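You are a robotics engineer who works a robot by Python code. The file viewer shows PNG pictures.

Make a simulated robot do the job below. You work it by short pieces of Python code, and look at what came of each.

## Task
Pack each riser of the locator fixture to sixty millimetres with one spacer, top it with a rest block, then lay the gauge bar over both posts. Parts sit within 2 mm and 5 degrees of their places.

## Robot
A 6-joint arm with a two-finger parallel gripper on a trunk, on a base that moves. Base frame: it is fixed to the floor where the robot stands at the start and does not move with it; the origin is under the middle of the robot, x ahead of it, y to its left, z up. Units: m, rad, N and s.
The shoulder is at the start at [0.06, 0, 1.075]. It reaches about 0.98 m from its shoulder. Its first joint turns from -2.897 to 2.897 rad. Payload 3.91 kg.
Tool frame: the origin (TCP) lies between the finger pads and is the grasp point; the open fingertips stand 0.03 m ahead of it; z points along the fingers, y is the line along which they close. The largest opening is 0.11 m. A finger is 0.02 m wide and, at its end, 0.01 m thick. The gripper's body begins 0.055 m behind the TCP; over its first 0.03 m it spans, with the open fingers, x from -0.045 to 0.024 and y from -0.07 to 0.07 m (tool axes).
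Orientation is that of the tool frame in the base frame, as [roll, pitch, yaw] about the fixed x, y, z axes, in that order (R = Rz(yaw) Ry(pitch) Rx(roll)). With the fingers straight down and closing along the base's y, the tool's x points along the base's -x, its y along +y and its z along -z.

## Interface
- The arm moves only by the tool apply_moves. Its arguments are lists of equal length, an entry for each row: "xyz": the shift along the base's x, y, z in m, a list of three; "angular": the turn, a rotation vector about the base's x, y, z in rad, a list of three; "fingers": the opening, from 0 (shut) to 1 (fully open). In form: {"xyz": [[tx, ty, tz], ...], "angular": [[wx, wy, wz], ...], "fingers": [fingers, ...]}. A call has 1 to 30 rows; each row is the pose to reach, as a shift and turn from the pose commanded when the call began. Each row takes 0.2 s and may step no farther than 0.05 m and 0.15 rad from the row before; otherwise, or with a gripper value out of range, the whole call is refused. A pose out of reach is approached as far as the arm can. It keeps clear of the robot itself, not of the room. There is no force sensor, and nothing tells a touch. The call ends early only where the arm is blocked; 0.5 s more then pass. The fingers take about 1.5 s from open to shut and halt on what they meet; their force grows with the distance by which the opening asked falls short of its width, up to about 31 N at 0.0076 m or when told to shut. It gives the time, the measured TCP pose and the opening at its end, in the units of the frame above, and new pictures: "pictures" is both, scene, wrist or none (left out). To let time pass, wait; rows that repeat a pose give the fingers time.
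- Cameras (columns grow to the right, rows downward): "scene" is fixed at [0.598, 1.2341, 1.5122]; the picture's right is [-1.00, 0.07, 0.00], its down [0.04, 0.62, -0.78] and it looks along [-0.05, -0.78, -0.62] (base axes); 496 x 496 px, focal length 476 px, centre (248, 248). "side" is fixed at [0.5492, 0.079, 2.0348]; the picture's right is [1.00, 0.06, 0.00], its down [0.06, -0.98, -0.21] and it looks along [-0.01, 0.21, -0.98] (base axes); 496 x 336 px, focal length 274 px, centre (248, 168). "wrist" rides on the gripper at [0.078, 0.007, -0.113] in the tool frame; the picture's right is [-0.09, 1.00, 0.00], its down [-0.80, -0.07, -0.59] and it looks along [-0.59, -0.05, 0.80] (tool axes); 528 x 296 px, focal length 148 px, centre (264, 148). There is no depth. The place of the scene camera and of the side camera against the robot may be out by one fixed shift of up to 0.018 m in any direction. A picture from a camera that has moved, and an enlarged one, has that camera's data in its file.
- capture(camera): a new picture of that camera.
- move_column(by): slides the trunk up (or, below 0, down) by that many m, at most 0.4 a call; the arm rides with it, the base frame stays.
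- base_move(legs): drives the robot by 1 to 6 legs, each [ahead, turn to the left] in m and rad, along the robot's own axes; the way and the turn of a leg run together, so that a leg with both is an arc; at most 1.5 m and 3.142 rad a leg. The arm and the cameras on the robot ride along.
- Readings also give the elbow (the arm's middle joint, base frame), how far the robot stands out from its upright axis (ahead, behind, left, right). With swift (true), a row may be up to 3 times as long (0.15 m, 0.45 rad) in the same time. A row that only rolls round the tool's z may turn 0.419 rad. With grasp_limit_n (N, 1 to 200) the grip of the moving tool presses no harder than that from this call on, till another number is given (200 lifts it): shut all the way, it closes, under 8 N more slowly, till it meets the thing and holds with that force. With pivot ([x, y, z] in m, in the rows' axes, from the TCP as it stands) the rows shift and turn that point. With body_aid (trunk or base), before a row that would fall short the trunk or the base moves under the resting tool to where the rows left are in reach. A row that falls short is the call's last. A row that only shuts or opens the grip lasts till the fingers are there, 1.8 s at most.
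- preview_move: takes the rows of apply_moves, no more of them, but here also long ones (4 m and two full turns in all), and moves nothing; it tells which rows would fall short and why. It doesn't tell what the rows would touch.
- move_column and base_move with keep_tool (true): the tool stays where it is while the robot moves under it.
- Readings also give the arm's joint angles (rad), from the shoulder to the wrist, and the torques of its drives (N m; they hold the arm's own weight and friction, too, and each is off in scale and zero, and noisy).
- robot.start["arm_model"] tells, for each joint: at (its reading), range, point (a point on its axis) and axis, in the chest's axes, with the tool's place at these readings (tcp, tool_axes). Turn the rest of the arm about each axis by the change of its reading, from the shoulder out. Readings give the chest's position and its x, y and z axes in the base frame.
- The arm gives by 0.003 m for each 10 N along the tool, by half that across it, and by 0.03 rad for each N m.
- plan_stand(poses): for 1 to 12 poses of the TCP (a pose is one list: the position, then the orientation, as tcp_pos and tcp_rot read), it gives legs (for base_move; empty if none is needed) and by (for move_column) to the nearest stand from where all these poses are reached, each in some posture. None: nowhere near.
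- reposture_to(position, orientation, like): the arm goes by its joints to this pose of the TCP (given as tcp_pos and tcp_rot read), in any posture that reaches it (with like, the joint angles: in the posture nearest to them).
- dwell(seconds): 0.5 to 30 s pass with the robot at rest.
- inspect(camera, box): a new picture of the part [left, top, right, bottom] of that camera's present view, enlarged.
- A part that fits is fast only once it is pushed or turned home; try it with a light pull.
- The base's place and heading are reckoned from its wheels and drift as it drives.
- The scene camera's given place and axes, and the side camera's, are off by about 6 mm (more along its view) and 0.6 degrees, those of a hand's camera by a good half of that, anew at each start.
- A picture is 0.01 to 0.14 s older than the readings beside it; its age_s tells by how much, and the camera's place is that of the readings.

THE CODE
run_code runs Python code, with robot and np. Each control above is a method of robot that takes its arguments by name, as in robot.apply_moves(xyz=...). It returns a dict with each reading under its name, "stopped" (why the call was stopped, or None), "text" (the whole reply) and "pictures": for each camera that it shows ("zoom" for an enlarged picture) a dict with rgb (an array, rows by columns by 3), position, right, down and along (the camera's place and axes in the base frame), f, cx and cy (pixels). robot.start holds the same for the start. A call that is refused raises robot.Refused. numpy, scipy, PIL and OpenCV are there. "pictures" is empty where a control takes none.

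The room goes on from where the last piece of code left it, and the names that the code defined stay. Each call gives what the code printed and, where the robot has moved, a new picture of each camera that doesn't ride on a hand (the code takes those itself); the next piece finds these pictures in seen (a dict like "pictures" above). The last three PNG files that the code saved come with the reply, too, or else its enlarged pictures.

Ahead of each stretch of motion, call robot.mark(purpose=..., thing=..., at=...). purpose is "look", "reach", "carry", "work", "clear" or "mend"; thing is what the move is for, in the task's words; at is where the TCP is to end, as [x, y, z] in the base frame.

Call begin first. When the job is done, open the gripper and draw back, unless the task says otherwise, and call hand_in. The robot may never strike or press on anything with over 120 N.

Request:
begin()

```text
The code runs in /workdir/runs/start0.
time_s: 0.0
tcp_pos: [0.3084, 0.2539, 1.1603]
tcp_rot: [-3.141, -0.002, 3.14]
finger_gap: 0.1101
joint angles: [-0.798, -0.093, 0.0, 2.07, 0.0, 1.164, 0.798]
joint torques: [-0.2, -11.73, 0.13, -7.88, 0.0, -0.13, -0.05]
elbow: [0.0608, -0.0, 1.4775]
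trunk travel left (down, up): [-0.5, 0.11]
robot x, y, heading: [0.0002, 0.0011, -0.003]
stands out: [0.364, 0.26, 0.324, 0.263]
chest position: [-0.0002, 0.0005, 1.075]
chest axes: [[1.0, 0.0, 0.0], [0.0, 1.0, 0.0], [0.0, 0.0, 1.0]]
at 0 s; pictures: scene, side
```

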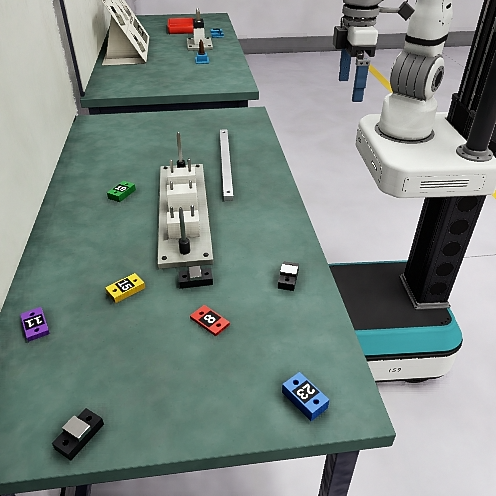

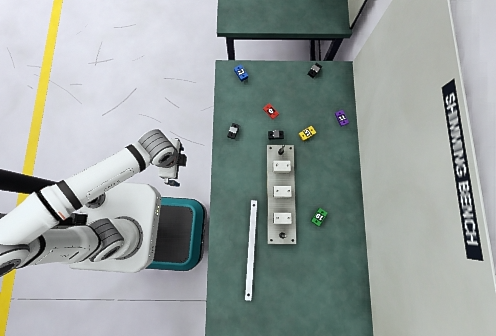

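```python
print(robot.start.keys())
print(robot.start['text'])
print(robot.start['arm_model'])
for k,v in robot.start['pictures'].items():
    print(k,{a:b for a,b in v.items() if a!='rgb'})
r1=robot.inspect(camera='scene',box=[130,115,260,300])
r2=robot.inspect(camera='side',box=[230,115,350,255])
r3=robot.inspect(camera='side',box=[215,55,360,155])
for r in (r1,r2,r3):
    z=r['pictures']['zoom']; print(z['rgb'].shape,{a:b for a,b in z.items() if a!='rgb'})
```

```text
dict_keys(['stopped', 'text', 'time_s', 'tcp_pos', 'tcp_rot', 'finger_gap', 'joint angles', 'joint torques', 'elbow', 'trunk travel left (down, up)', 'robot x, y, heading', 'stands out', 'chest position', 'chest axes', 'pictures', 'arm_model'])
time_s: 0.0
tcp_pos: [0.3084, 0.2539, 1.1603]
tcp_rot: [-3.141, -0.002, 3.14]
finger_gap: 0.1101
joint angles: [-0.798, -0.093, 0.0, 2.07, 0.0, 1.164, 0.798]
joint torques: [-0.2, -11.73, 0.13, -7.88, 0.0, -0.13, -0.05]
elbow: [0.0608, -0.0, 1.4775]
trunk travel left (down, up): [-0.5, 0.11]
robot x, y, heading: [0.0002, 0.0011, -0.003]
stands out: [0.364, 0.26, 0.324, 0.263]
chest position: [-0.0002, 0.0005, 1.075]
chest axes: [[1.0, 0.0, 0.0], [0.0, 1.0, 0.0], [0.0, 0.0, 1.0]]
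{'at': [-0.79727, -0.09303, 0.0, 2.07048, 0.0, 1.16413, 0.79709], 'range': [[-2.86234, 2.86234], [-1.46608, 2.05949], [0.0, 0.0], [0.03491, 2.56563], [-2.86234, 2.86234], [-2.00713, 2.00713], [-3.00197, 3.00197]], 'point': [[0.06, 0.0, -0.1598], [0.06, 0.0, 0.0002], [0.0522, -0.008, 0.1196], [0.0603, 0.0003, 0.4019], [0.1467, 0.0888, 0.3898], [0.3082, 0.2541, 0.2903], [0.3082, 0.2541, 0.2203]], 'axis': [[0.0, 0.0, -1.0], [-0.7154, 0.6987, 0.0], [0.0, 0.0, 0.0], [-0.7154, 0.6987, 0.0], [0.6417, 0.6571, -0.3955], [-0.7154, 0.6987, 0.0], [0.0, 0.0, -1.0]], 'slides': [False, False, False, False, False, False, False], 'tcp': [0.3082, 0.2541, 0.0853], 'tool_axes': [[-1.0, -0.0001, 0.0], [-0.0001, 1.0, 0.0], [0.0, 0.0, -1.0]]}
scene {'position': array([0.598 , 1.2341, 1.5122]), 'right': array([-0.9978,  0.066 ,  0.    ]), 'down': array([ 0.0412,  0.6223, -0.7817]), 'along': array([-0.0516, -0.78  , -0.6237]), 'f': 476.3, 'cx': 248.0, 'cy': 248.0, 'age_s': 0.077}
wrist {'position': array([0.2285, 0.2622, 1.2735]), 'right': array([8.830e-02, 9.961e-01, 8.000e-04]), 'down': array([ 0.8019, -0.0715,  0.5931]), 'along': array([ 0.5909, -0.0517, -0.8051]), 'f': 148.1, 'cx': 264.0, 'cy': 148.0, 'age_s': 0.026}
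side {'position': array([0.5492, 0.079 , 2.0348]), 'right': array([0.9979, 0.0642, 0.    ]), 'down': array([ 0.0628, -0.9765, -0.2062]), 'along': array([-0.0132,  0.2058, -0.9785]), 'f': 274.5, 'cx': 248.0, 'cy': 168.0, 'age_s': 0.06}
(496, 496, 3) {'position': array([0.598 , 1.2341, 1.5122]), 'right': array([-0.9978,  0.066 ,  0.    ]), 'down': array([ 0.0412,  0.6223, -0.7817]), 'along': array([-0.0516, -0.78  , -0.6237]), 'f': 1276.9, 'cx': 390.1, 'cy': 356.6, 'age_s': 0.077}
(336, 496, 3) {'position': array([0.5492, 0.079 , 2.0348]), 'right': array([0.9979, 0.0642, 0.    ]), 'down': array([ 0.0628, -0.9765, -0.2062]), 'along': array([-0.0132,  0.2058, -0.9785]), 'f': 658.8, 'cx': 147.2, 'cy': 127.2, 'age_s': 0.06}
(336, 496, 3) {'position': array([0.5492, 0.079 , 2.0348]), 'right': array([0.9979, 0.0642, 0.    ]), 'down': array([ 0.0628, -0.9765, -0.2062]), 'along': array([-0.0132,  0.2058, -0.9785]), 'f': 922.4, 'cx': 115.3, 'cy': 379.7, 'age_s': 0.06}
at 0 s; pictures: 002_zoom.png, 003_zoom.png, 004_zoom.png
```

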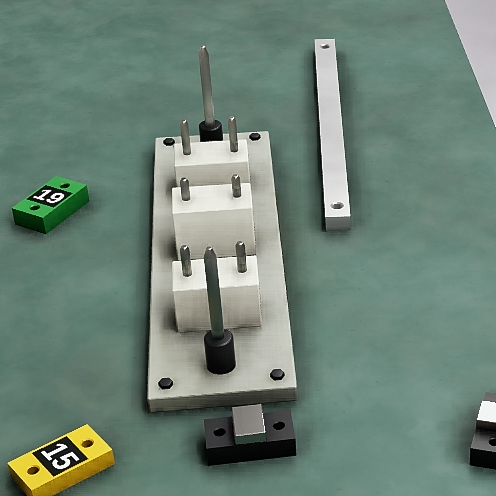

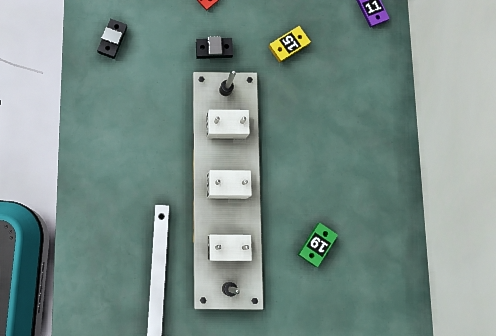

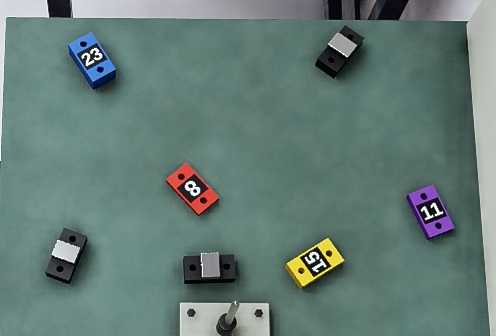

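```python
from PIL import Image
def save(p,name,scale=1):
    im=Image.fromarray(p['rgb'])
    if scale!=1: im=im.resize((int(im.width*scale),int(im.height*scale)),Image.LANCZOS)
    im.save(name)
r=robot.capture(camera='wrist')
w0=r['pictures']['wrist']; save(w0,'w0.png',2)
r=robot.inspect(camera='side',box=[255,140,311,250])
save(r['pictures']['zoom'],'s1.png',2)
print(r['pictures']['zoom']['f'])
```

```text
838.5
at 0 s; pictures: w0.png, s1.png
```

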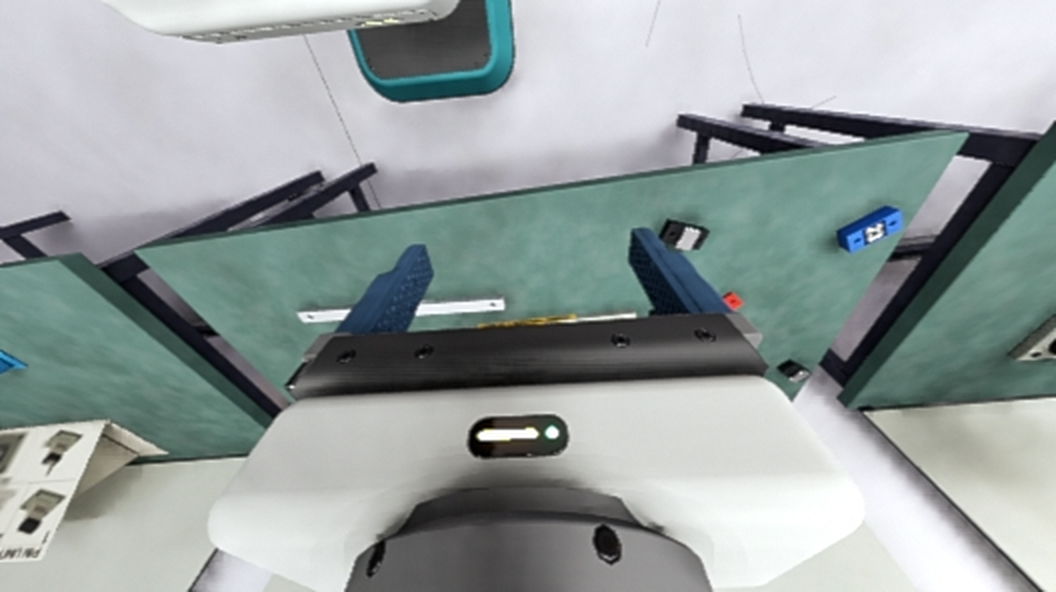

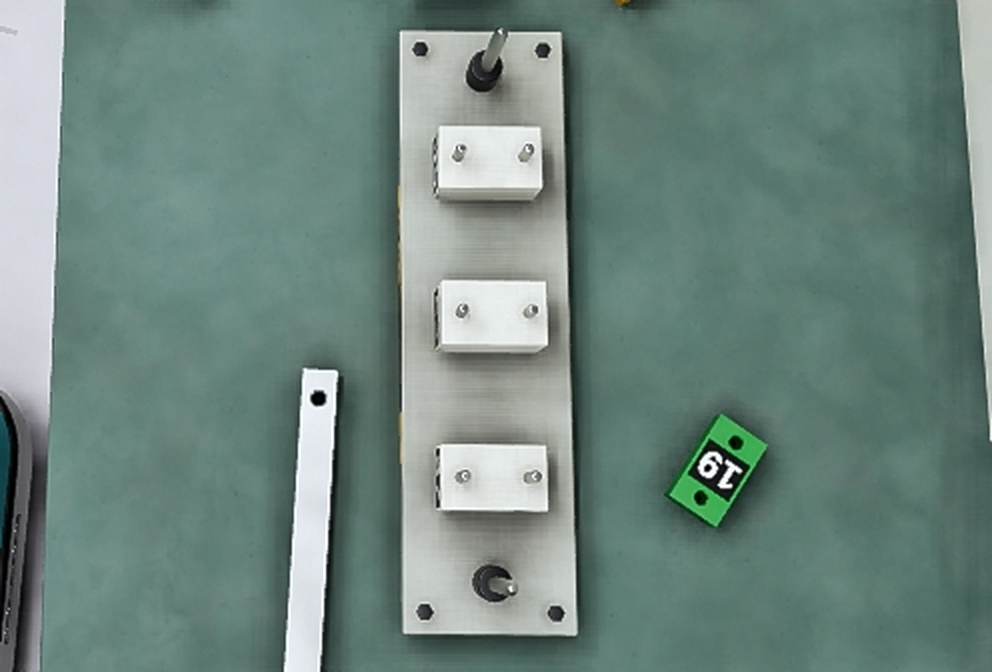

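```python
Z={}
def zoom(cam,box,name,scale=2):
    r=robot.inspect(camera=cam,box=box)
    p=r['pictures']['zoom']; Z[name]=p; save(p,name+'.png',scale); 
    print(name,p['rgb'].shape,p['f'],p['cx'],p['cy'])
    return p
zoom('scene',[144,195,226,277],'a1')
zoom('scene',[140,128,222,210],'a2')
zoom('wrist',[220,140,340,190],'a3')
```

```text
a1 (496, 496, 3) 2880.9 629.1 320.6
a2 (496, 496, 3) 2880.9 653.3 725.9
a3 (296, 528, 3) 651.6 193.6 73.2
at 0 s; pictures: a1.png, a2.png, a3.png
```

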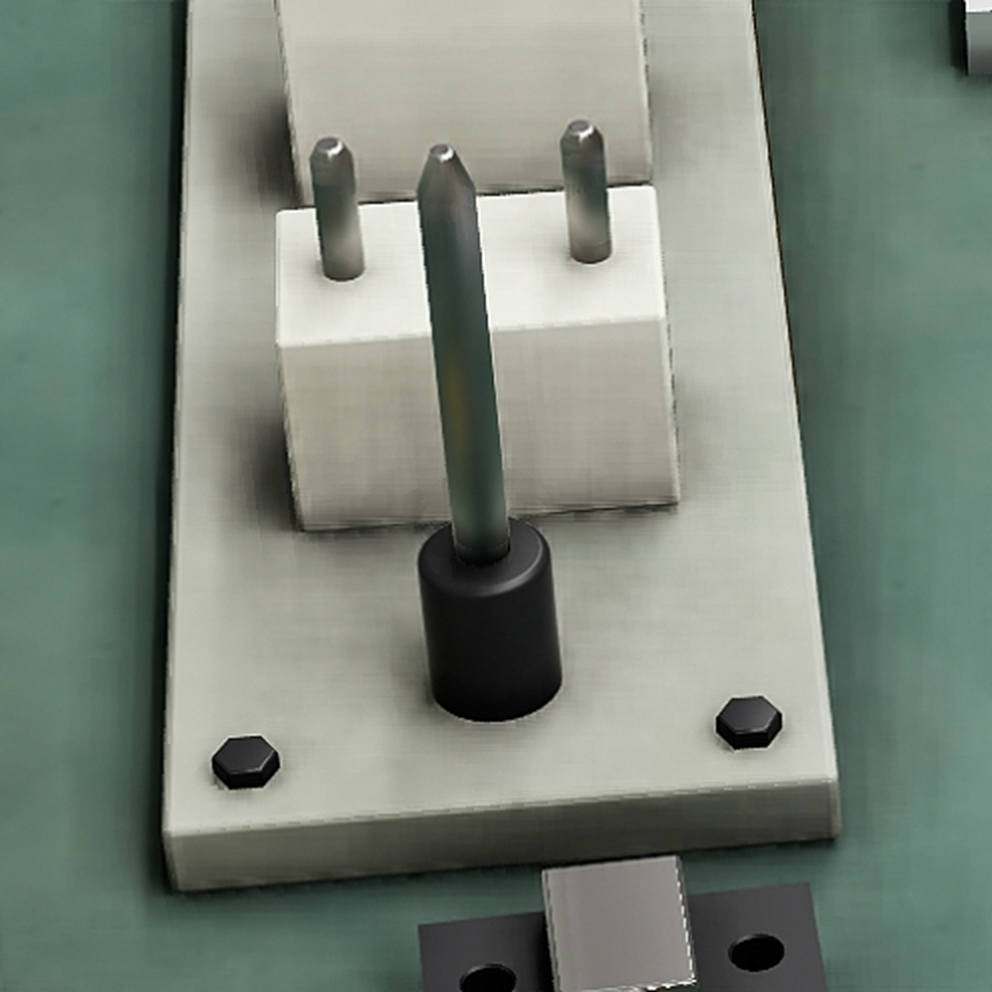

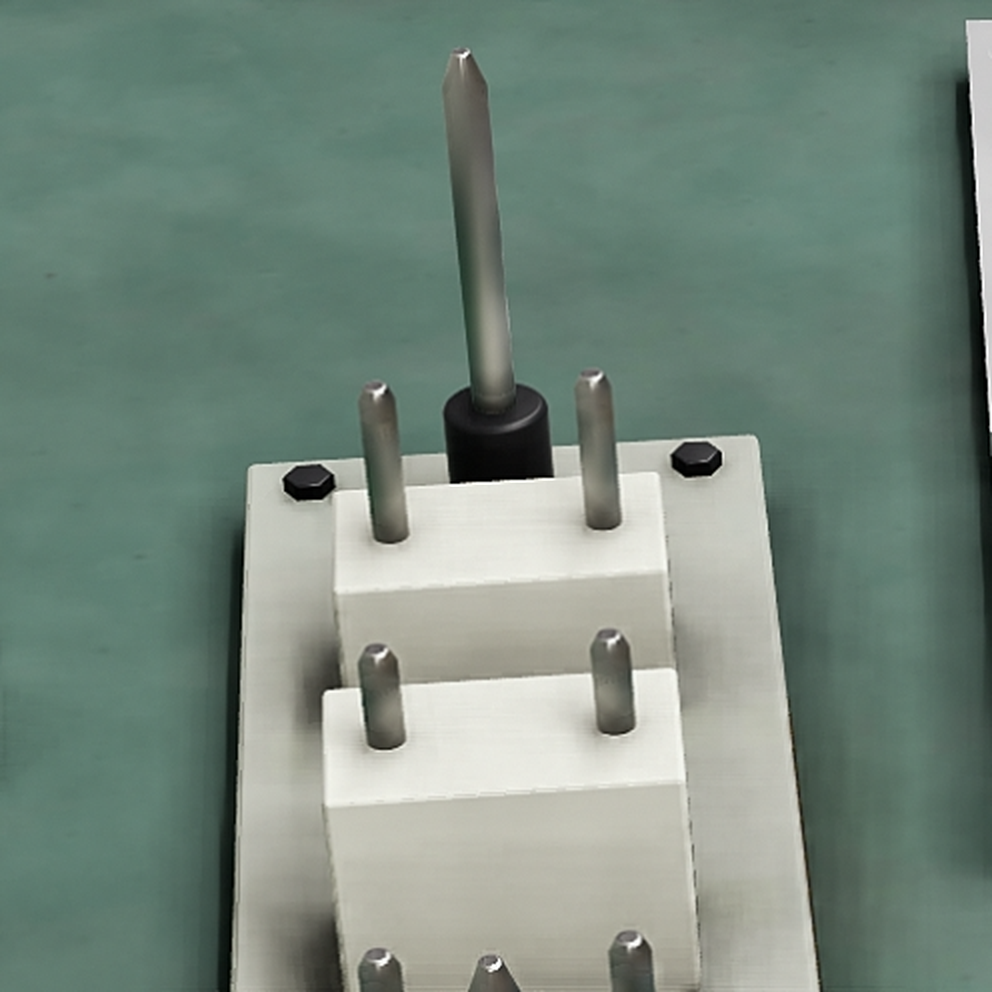

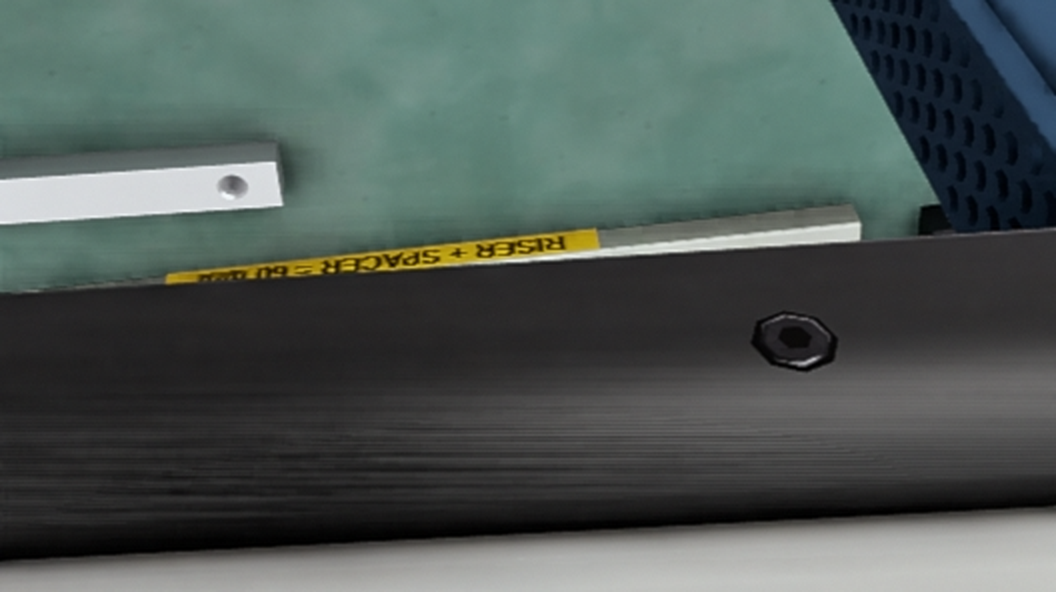

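```python
zoom('side',[241,135,323,191],'b1')
zoom('side',[241,195,323,251],'b2')
zoom('side',[241,165,323,221],'b3')
```

```text
b1 (336, 496, 3) 1647.1 44.0 198.0
b2 (336, 496, 3) 1647.1 44.0 -162.0
b3 (336, 496, 3) 1647.1 44.0 18.0
at 0 s; pictures: b1.png, b2.png, b3.png
```

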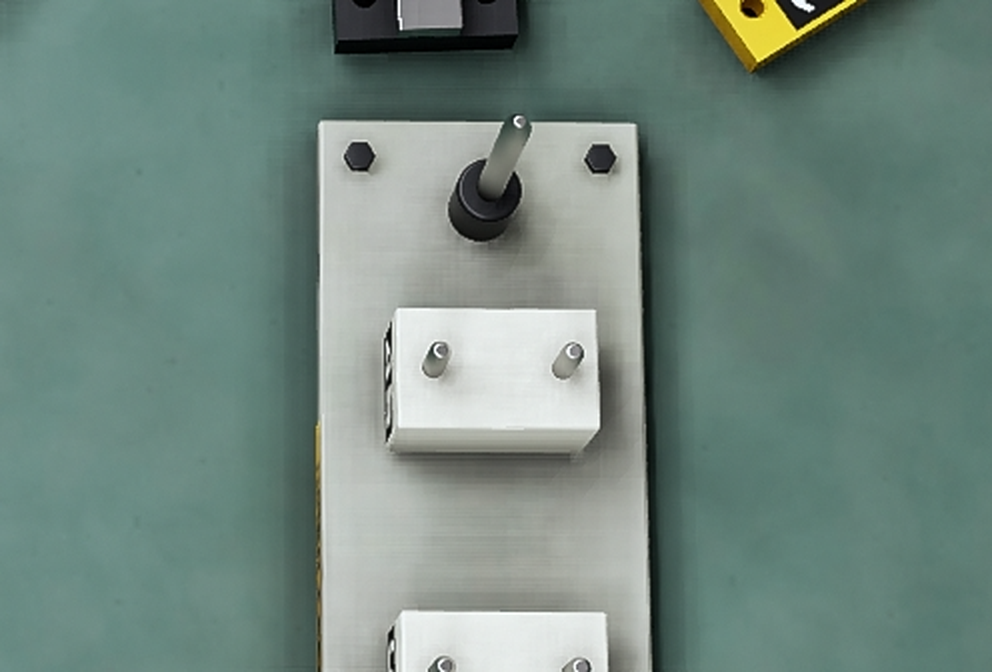

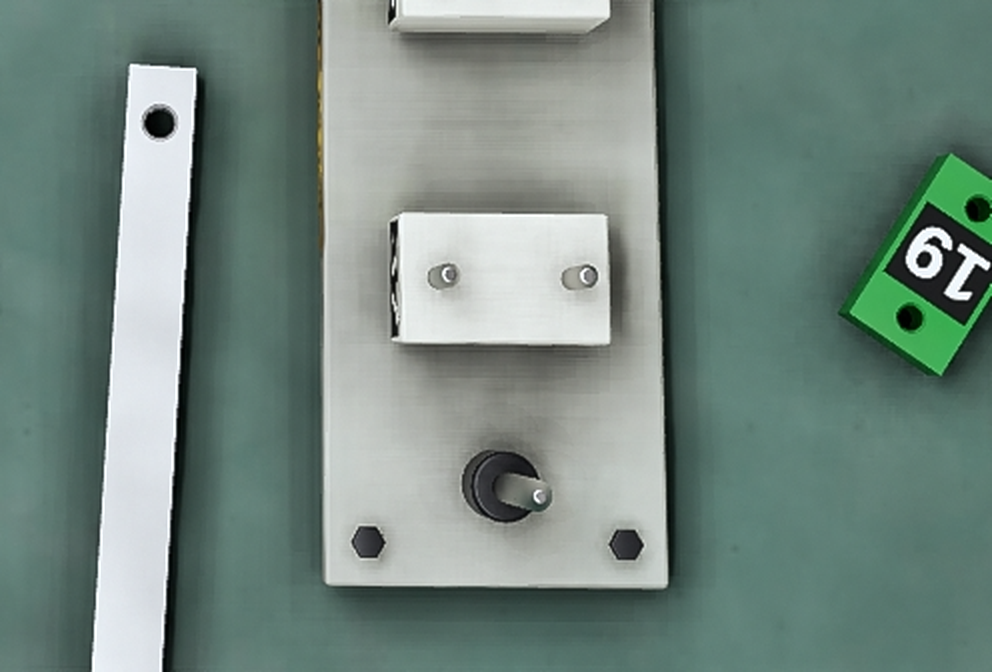

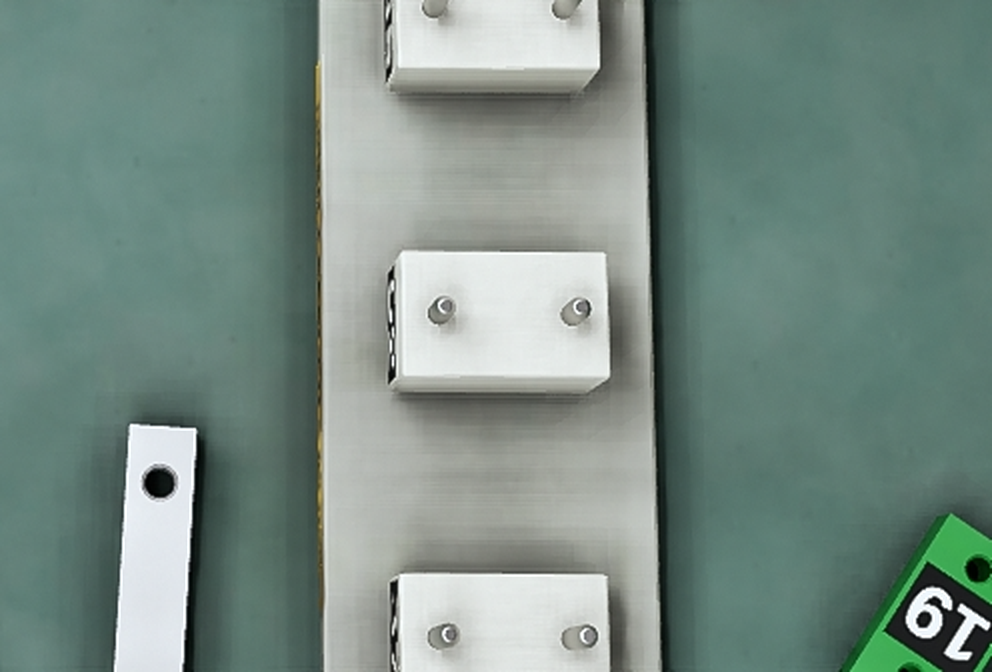

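```python
def ray(p,u,v,s=2):
    u=u/s; v=v/s
    d=p['along']+p['right']*(u-p['cx'])/p['f']+p['down']*(v-p['cy'])/p['f']
    return np.array(p['position'],float),d/np.linalg.norm(d)
def tri(rays):
    A=np.zeros((3,3));b=np.zeros(3)
    for o,d in rays:
        M=np.eye(3)-np.outer(d,d);A+=M;b+=M@o
    x=np.linalg.solve(A,b)
    return x,[np.linalg.norm((np.eye(3)-np.outer(d,d))@(x-o)) for o,d in rays]
def onz(p,u,v,z,s=2):
    o,d=ray(p,u,v,s); return o+d*(z-o[2])/d[2]
def proj(p,X,s=2):
    q=np.array(X)-p['position']; 
    return np.array([p['cx']+p['f']*(q@p['right'])/(q@p['along']),p['cy']+p['f']*(q@p['down'])/(q@p['along'])])*s
np.set_printoptions(precision=4,suppress=True)
OBS={
'postA_tip':[('a1',442,151),('b1',519,121)],
'postB_tip':[('a2',461,52),('b2',540,496)],
'p1n':[('a1',580,126),('b1',440,350)],
'p1f':[('a1',329,143),('b1',574,351)],
'p2n':[('a2',609,634),('b3',444,305)],
'p2f':[('a2',375,650),('b3',582,307)],
'p3n':[('a2',591,374),('b2',448,273)],
'p3f':[('a2',375,385),('b2',587,275)],
'boltAn':[('a1',749,712),('b1',359,155)],
'boltAf':[('a1',246,752),('b1',601,157)],
'boltBn':[('a2',696,452),('b2',368,541)],
'boltBf':[('a2',308,476),('b2',627,544)],
'plAn':[('a1',837,779),('b1',319,122)],
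'plAf':[('a1',163,831),('b1',638,124)],
'plBn':[('a2',757,435),('b2',325,585)],
'plBf':[('a2',248,465),('b2',668,589)],
'r1_An':[('a1',666,314),('b1',397,309)],
'r1_Af':[('a1',277,344),('b1',597,311)],
'r1_Bn':[('a1',654,185),('b1',399,427)],
'r1_Bf':[('a1',277,211),('b1',600,429)],
'r2_An':[('a2',686,781),('b3',401,251)],
'r2_Af':[('a2',325,807),('b3',607,253)],
'r2_Bn':[('a2',676,668),('b3',403,375)],
'r2_Bf':[('a2',323,691),('b3',610,377)],
'r3_An':[('a2',668,571),('b2',401,213)],
'r3_Af':[('a2',335,593),('b2',608,215)],
'r3_Bn':[('a2',659,472),('b2',403,342)],
'r3_Bf':[('a2',334,491),('b2',611,344)],
}
P={}
for k,o in OBS.items():
    x,e=tri([ray(Z[n],u,v) for n,u,v in o]); P[k]=x; print(k,x,np.round(e,4))
zoom('scene',[168,255,250,337],'a4')
zoom('scene',[85,245,167,327],'a5')
zoom('scene',[250,240,332,322],'a6')
```

```text
postA_tip [0.6783 0.4082 0.9654] [0.0043 0.0043]
postB_tip [0.6994 0.0496 0.9654] [0.0054 0.0054]
p1n [0.6594 0.3371 0.9228] [0.0047 0.0047]
p1f [0.7055 0.3399 0.9227] [0.0045 0.0045]
p2n [0.6657 0.2277 0.9229] [0.0051 0.0051]
p2f [0.7123 0.2302 0.9224] [0.0048 0.0048]
p3n [0.6722 0.1183 0.9227] [0.0056 0.0056]
p3f [0.7181 0.1208 0.9229] [0.0054 0.0054]
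boltAn [0.6323 0.4254 0.8538] [0.0043 0.0043]
boltAf [0.7221 0.4307 0.8535] [0.0042 0.0042]
boltBn [0.6557 0.0274 0.8537] [0.0057 0.0057]
boltBf [0.7456 0.0323 0.853 ] [0.0057 0.0057]
plAn [0.6169 0.4388 0.8484] [0.0041 0.0041]
plAf [0.7362 0.446  0.8487] [0.0041 0.0041]
plBn [0.6419 0.0114 0.849 ] [0.0057 0.0057]
plBf [0.7611 0.0179 0.8485] [0.0057 0.0057]
r1_An [0.6457 0.3576 0.8942] [0.0042 0.0042]
r1_Af [0.7169 0.3618 0.8936] [0.0042 0.0042]
r1_Bn [0.6484 0.3149 0.8942] [0.0043 0.0043]
r1_Bf [0.7195 0.3189 0.894 ] [0.0044 0.0044]
r2_An [0.6519 0.2484 0.901 ] [0.0047 0.0047]
r2_Af [0.7232 0.2526 0.9003] [0.0045 0.0045]
r2_Bn [0.6546 0.2054 0.9014] [0.0048 0.0048]
r2_Bf [0.726  0.2096 0.901 ] [0.005 0.005]
r3_An [0.6584 0.1389 0.886 ] [0.005 0.005]
r3_Af [0.7296 0.143  0.8855] [0.0048 0.0048]
r3_Bn [0.6612 0.0954 0.8861] [0.0051 0.0051]
r3_Bf [0.7323 0.0994 0.886 ] [0.0052 0.0052]
a4 (496, 496, 3) 2880.9 483.9 -42.3
a5 (496, 496, 3) 2880.9 986.0 18.1
a6 (496, 496, 3) 2880.9 -12.1 48.4
at 0 s; pictures: a4.png, a5.png, a6.png
```

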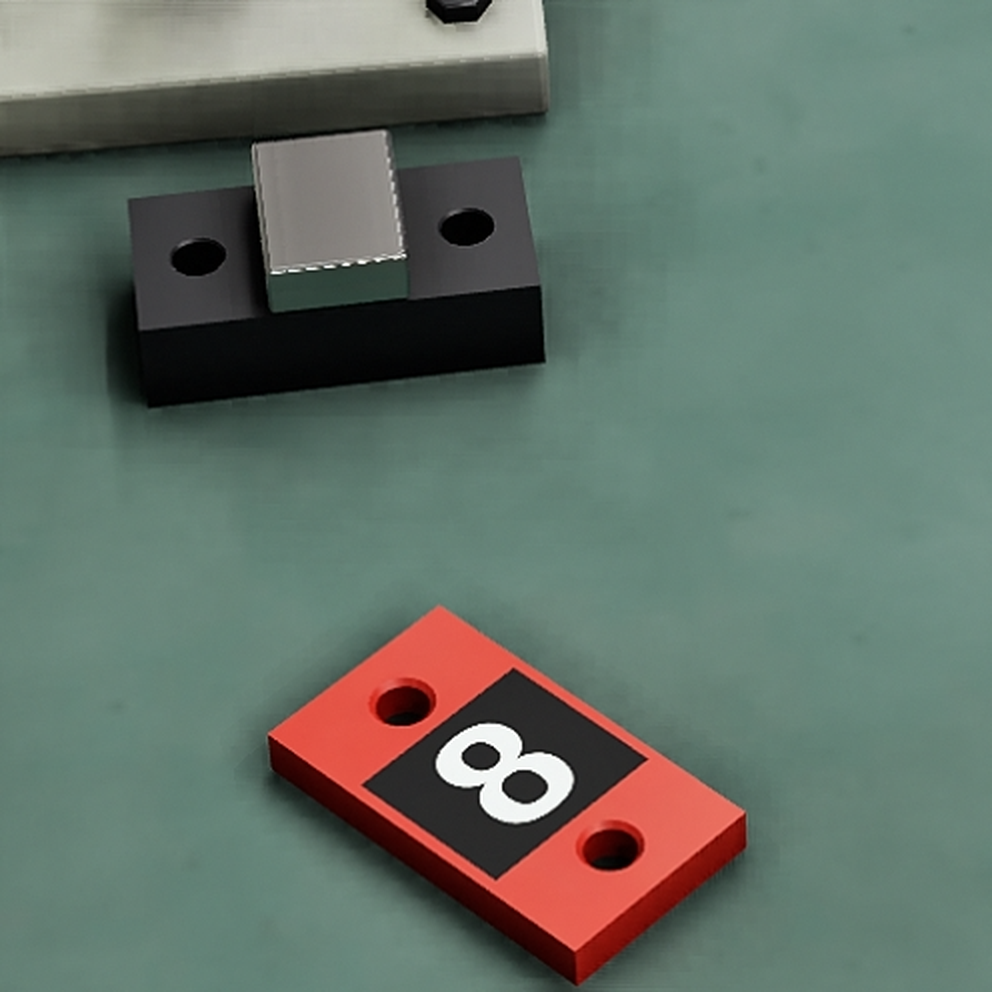

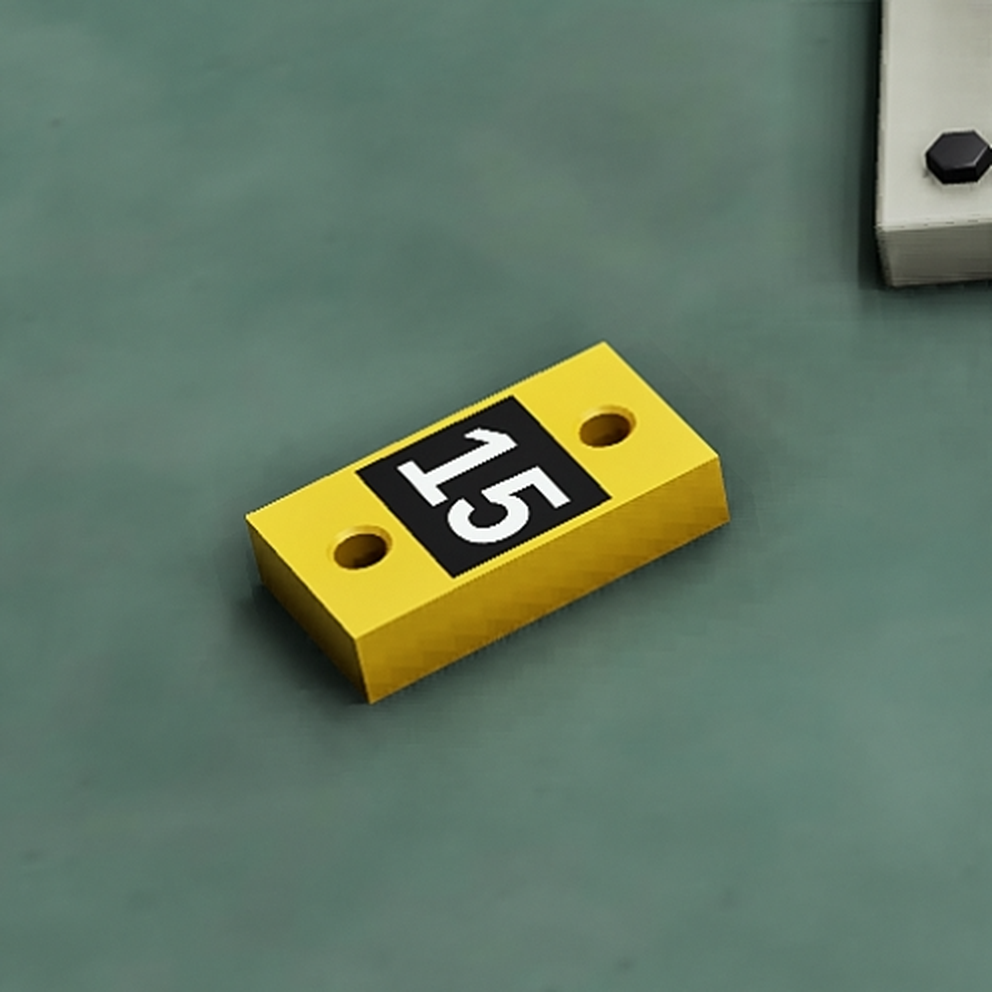

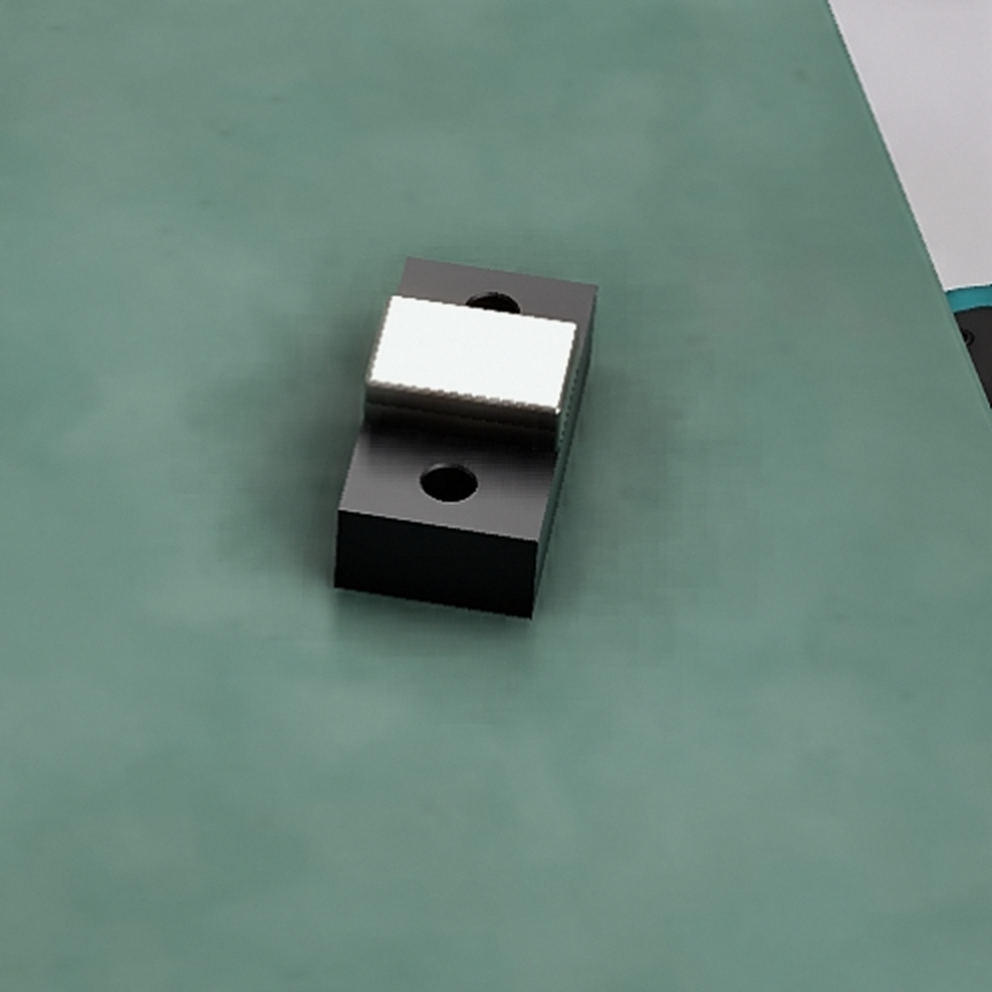

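```python
zoom('scene',[265,355,347,437],'a7')
zoom('scene',[38,392,120,474],'a8')
zoom('scene',[187,123,269,205],'a9')
```

```text
a7 (496, 496, 3) 2880.9 -102.8 -647.2
a8 (496, 496, 3) 2880.9 1270.2 -871.0
a9 (496, 496, 3) 2880.9 369.0 756.1
at 0 s; pictures: a7.png, a8.png, a9.png
```

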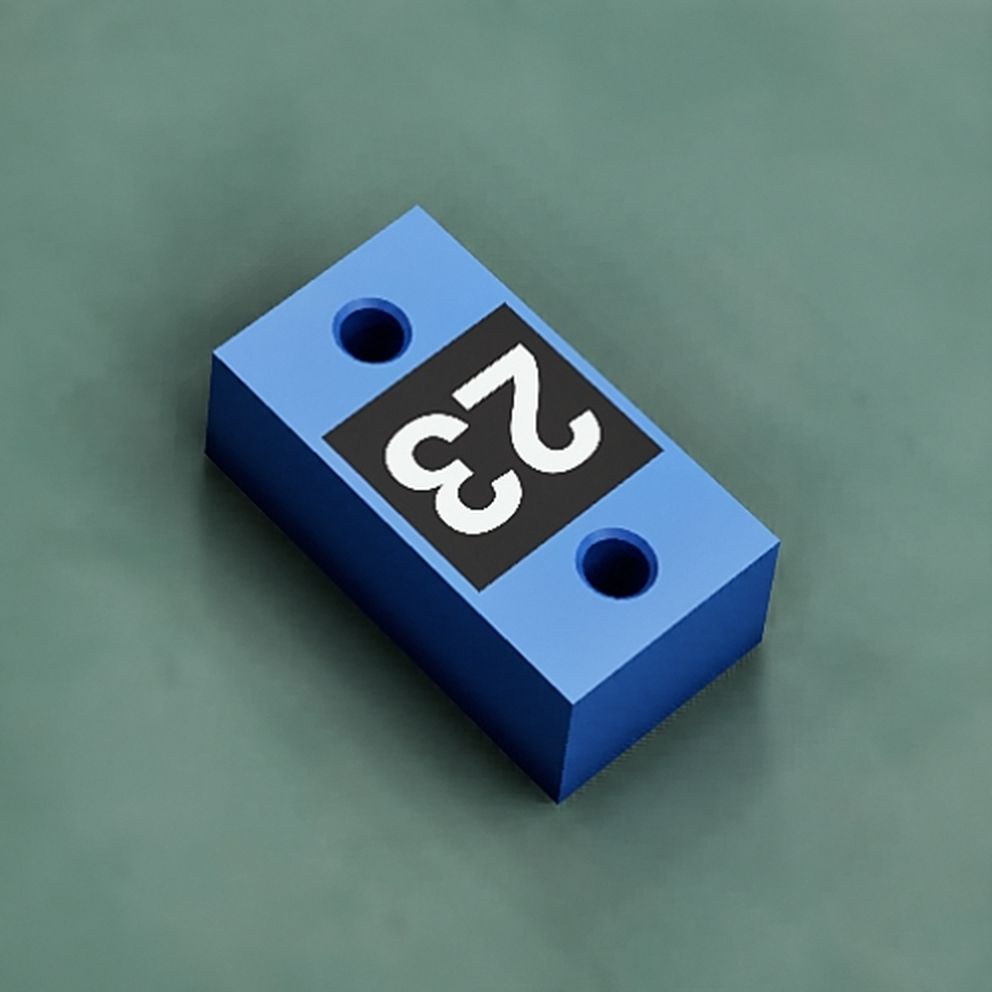

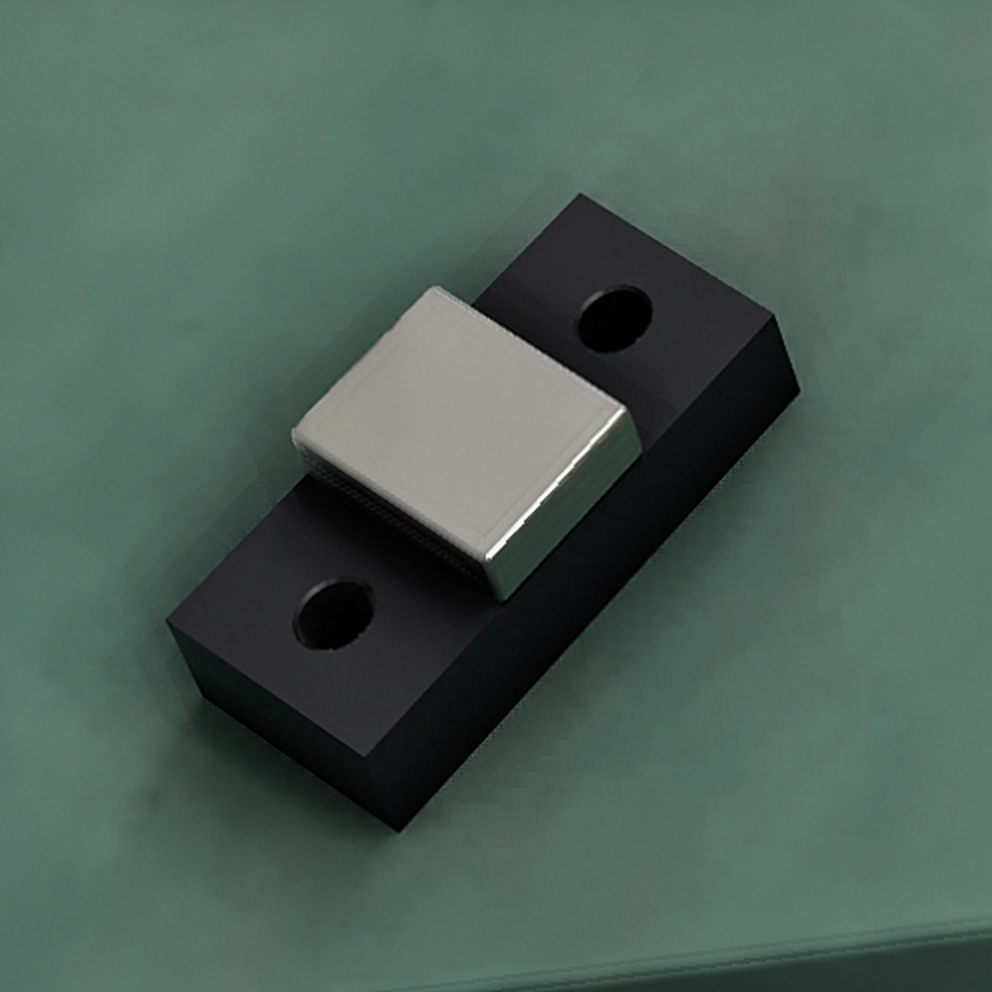

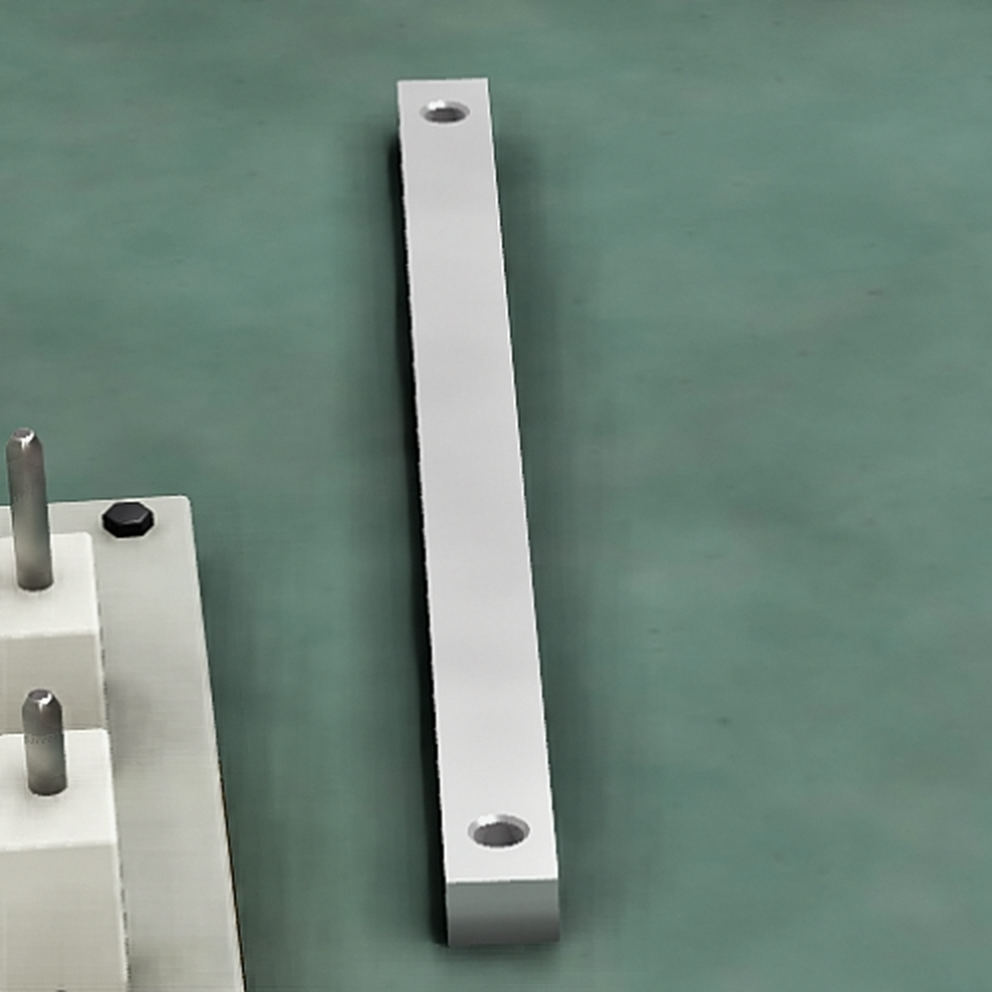

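```python
zoom('side',[215,95,297,151],'b4')
zoom('side',[255,95,337,151],'b5')
zoom('side',[210,50,292,106],'b6')
```

```text
b4 (336, 496, 3) 1647.1 200.0 438.0
b5 (336, 496, 3) 1647.1 -40.0 438.0
b6 (336, 496, 3) 1647.1 230.0 708.0
at 0 s; pictures: b4.png, b5.png, b6.png
```

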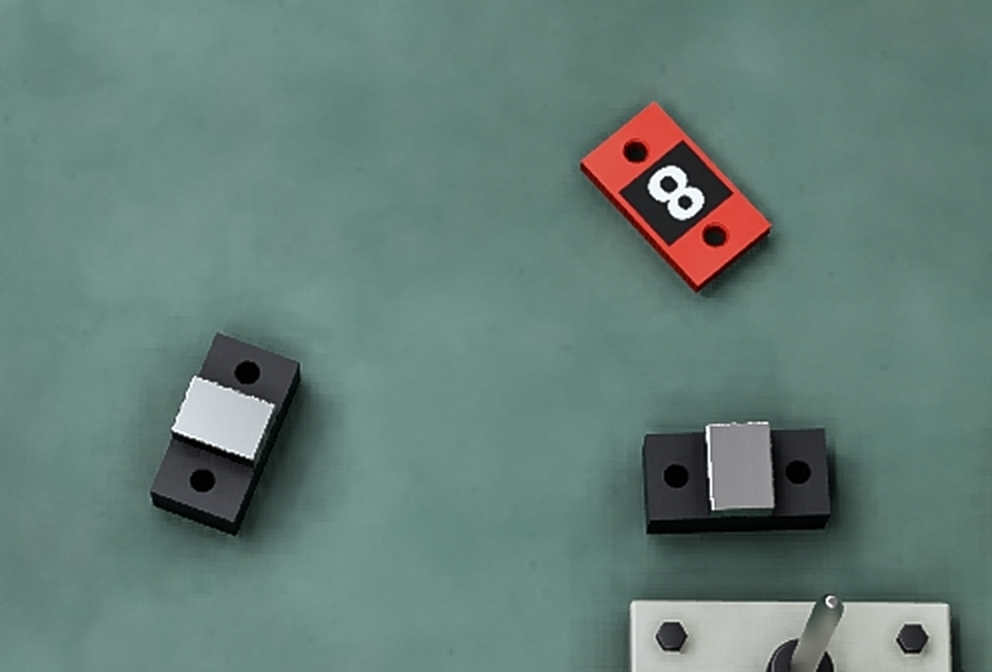

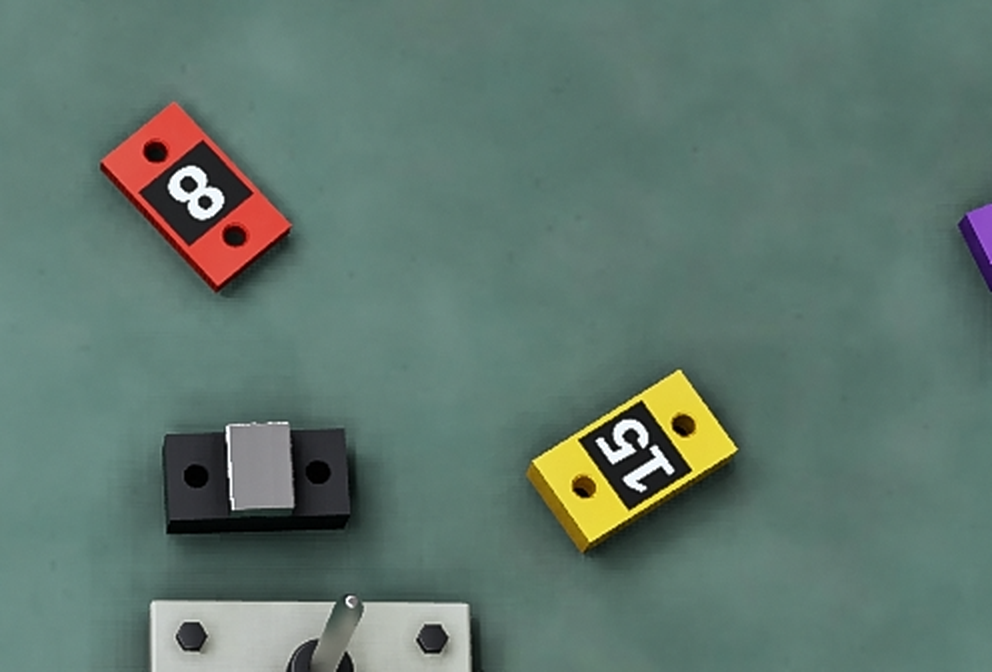

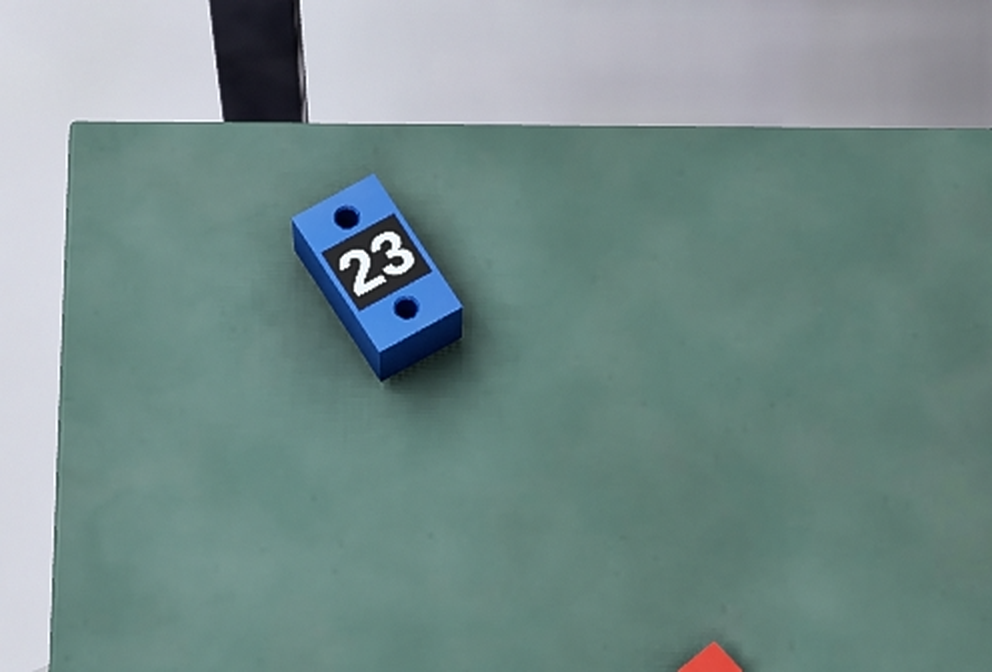

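```python
zoom('side',[275,50,357,106],'b7')
zoom('side',[210,255,292,311],'b8')
zoom('scene',[315,25,397,107],'g0')
```

```text
b7 (336, 496, 3) 1647.1 -160.0 708.0
b8 (336, 496, 3) 1647.1 230.0 -522.0
g0 (496, 496, 3) 2880.9 -405.3 1348.9
at 0 s; pictures: b7.png, b8.png, g0.png
```

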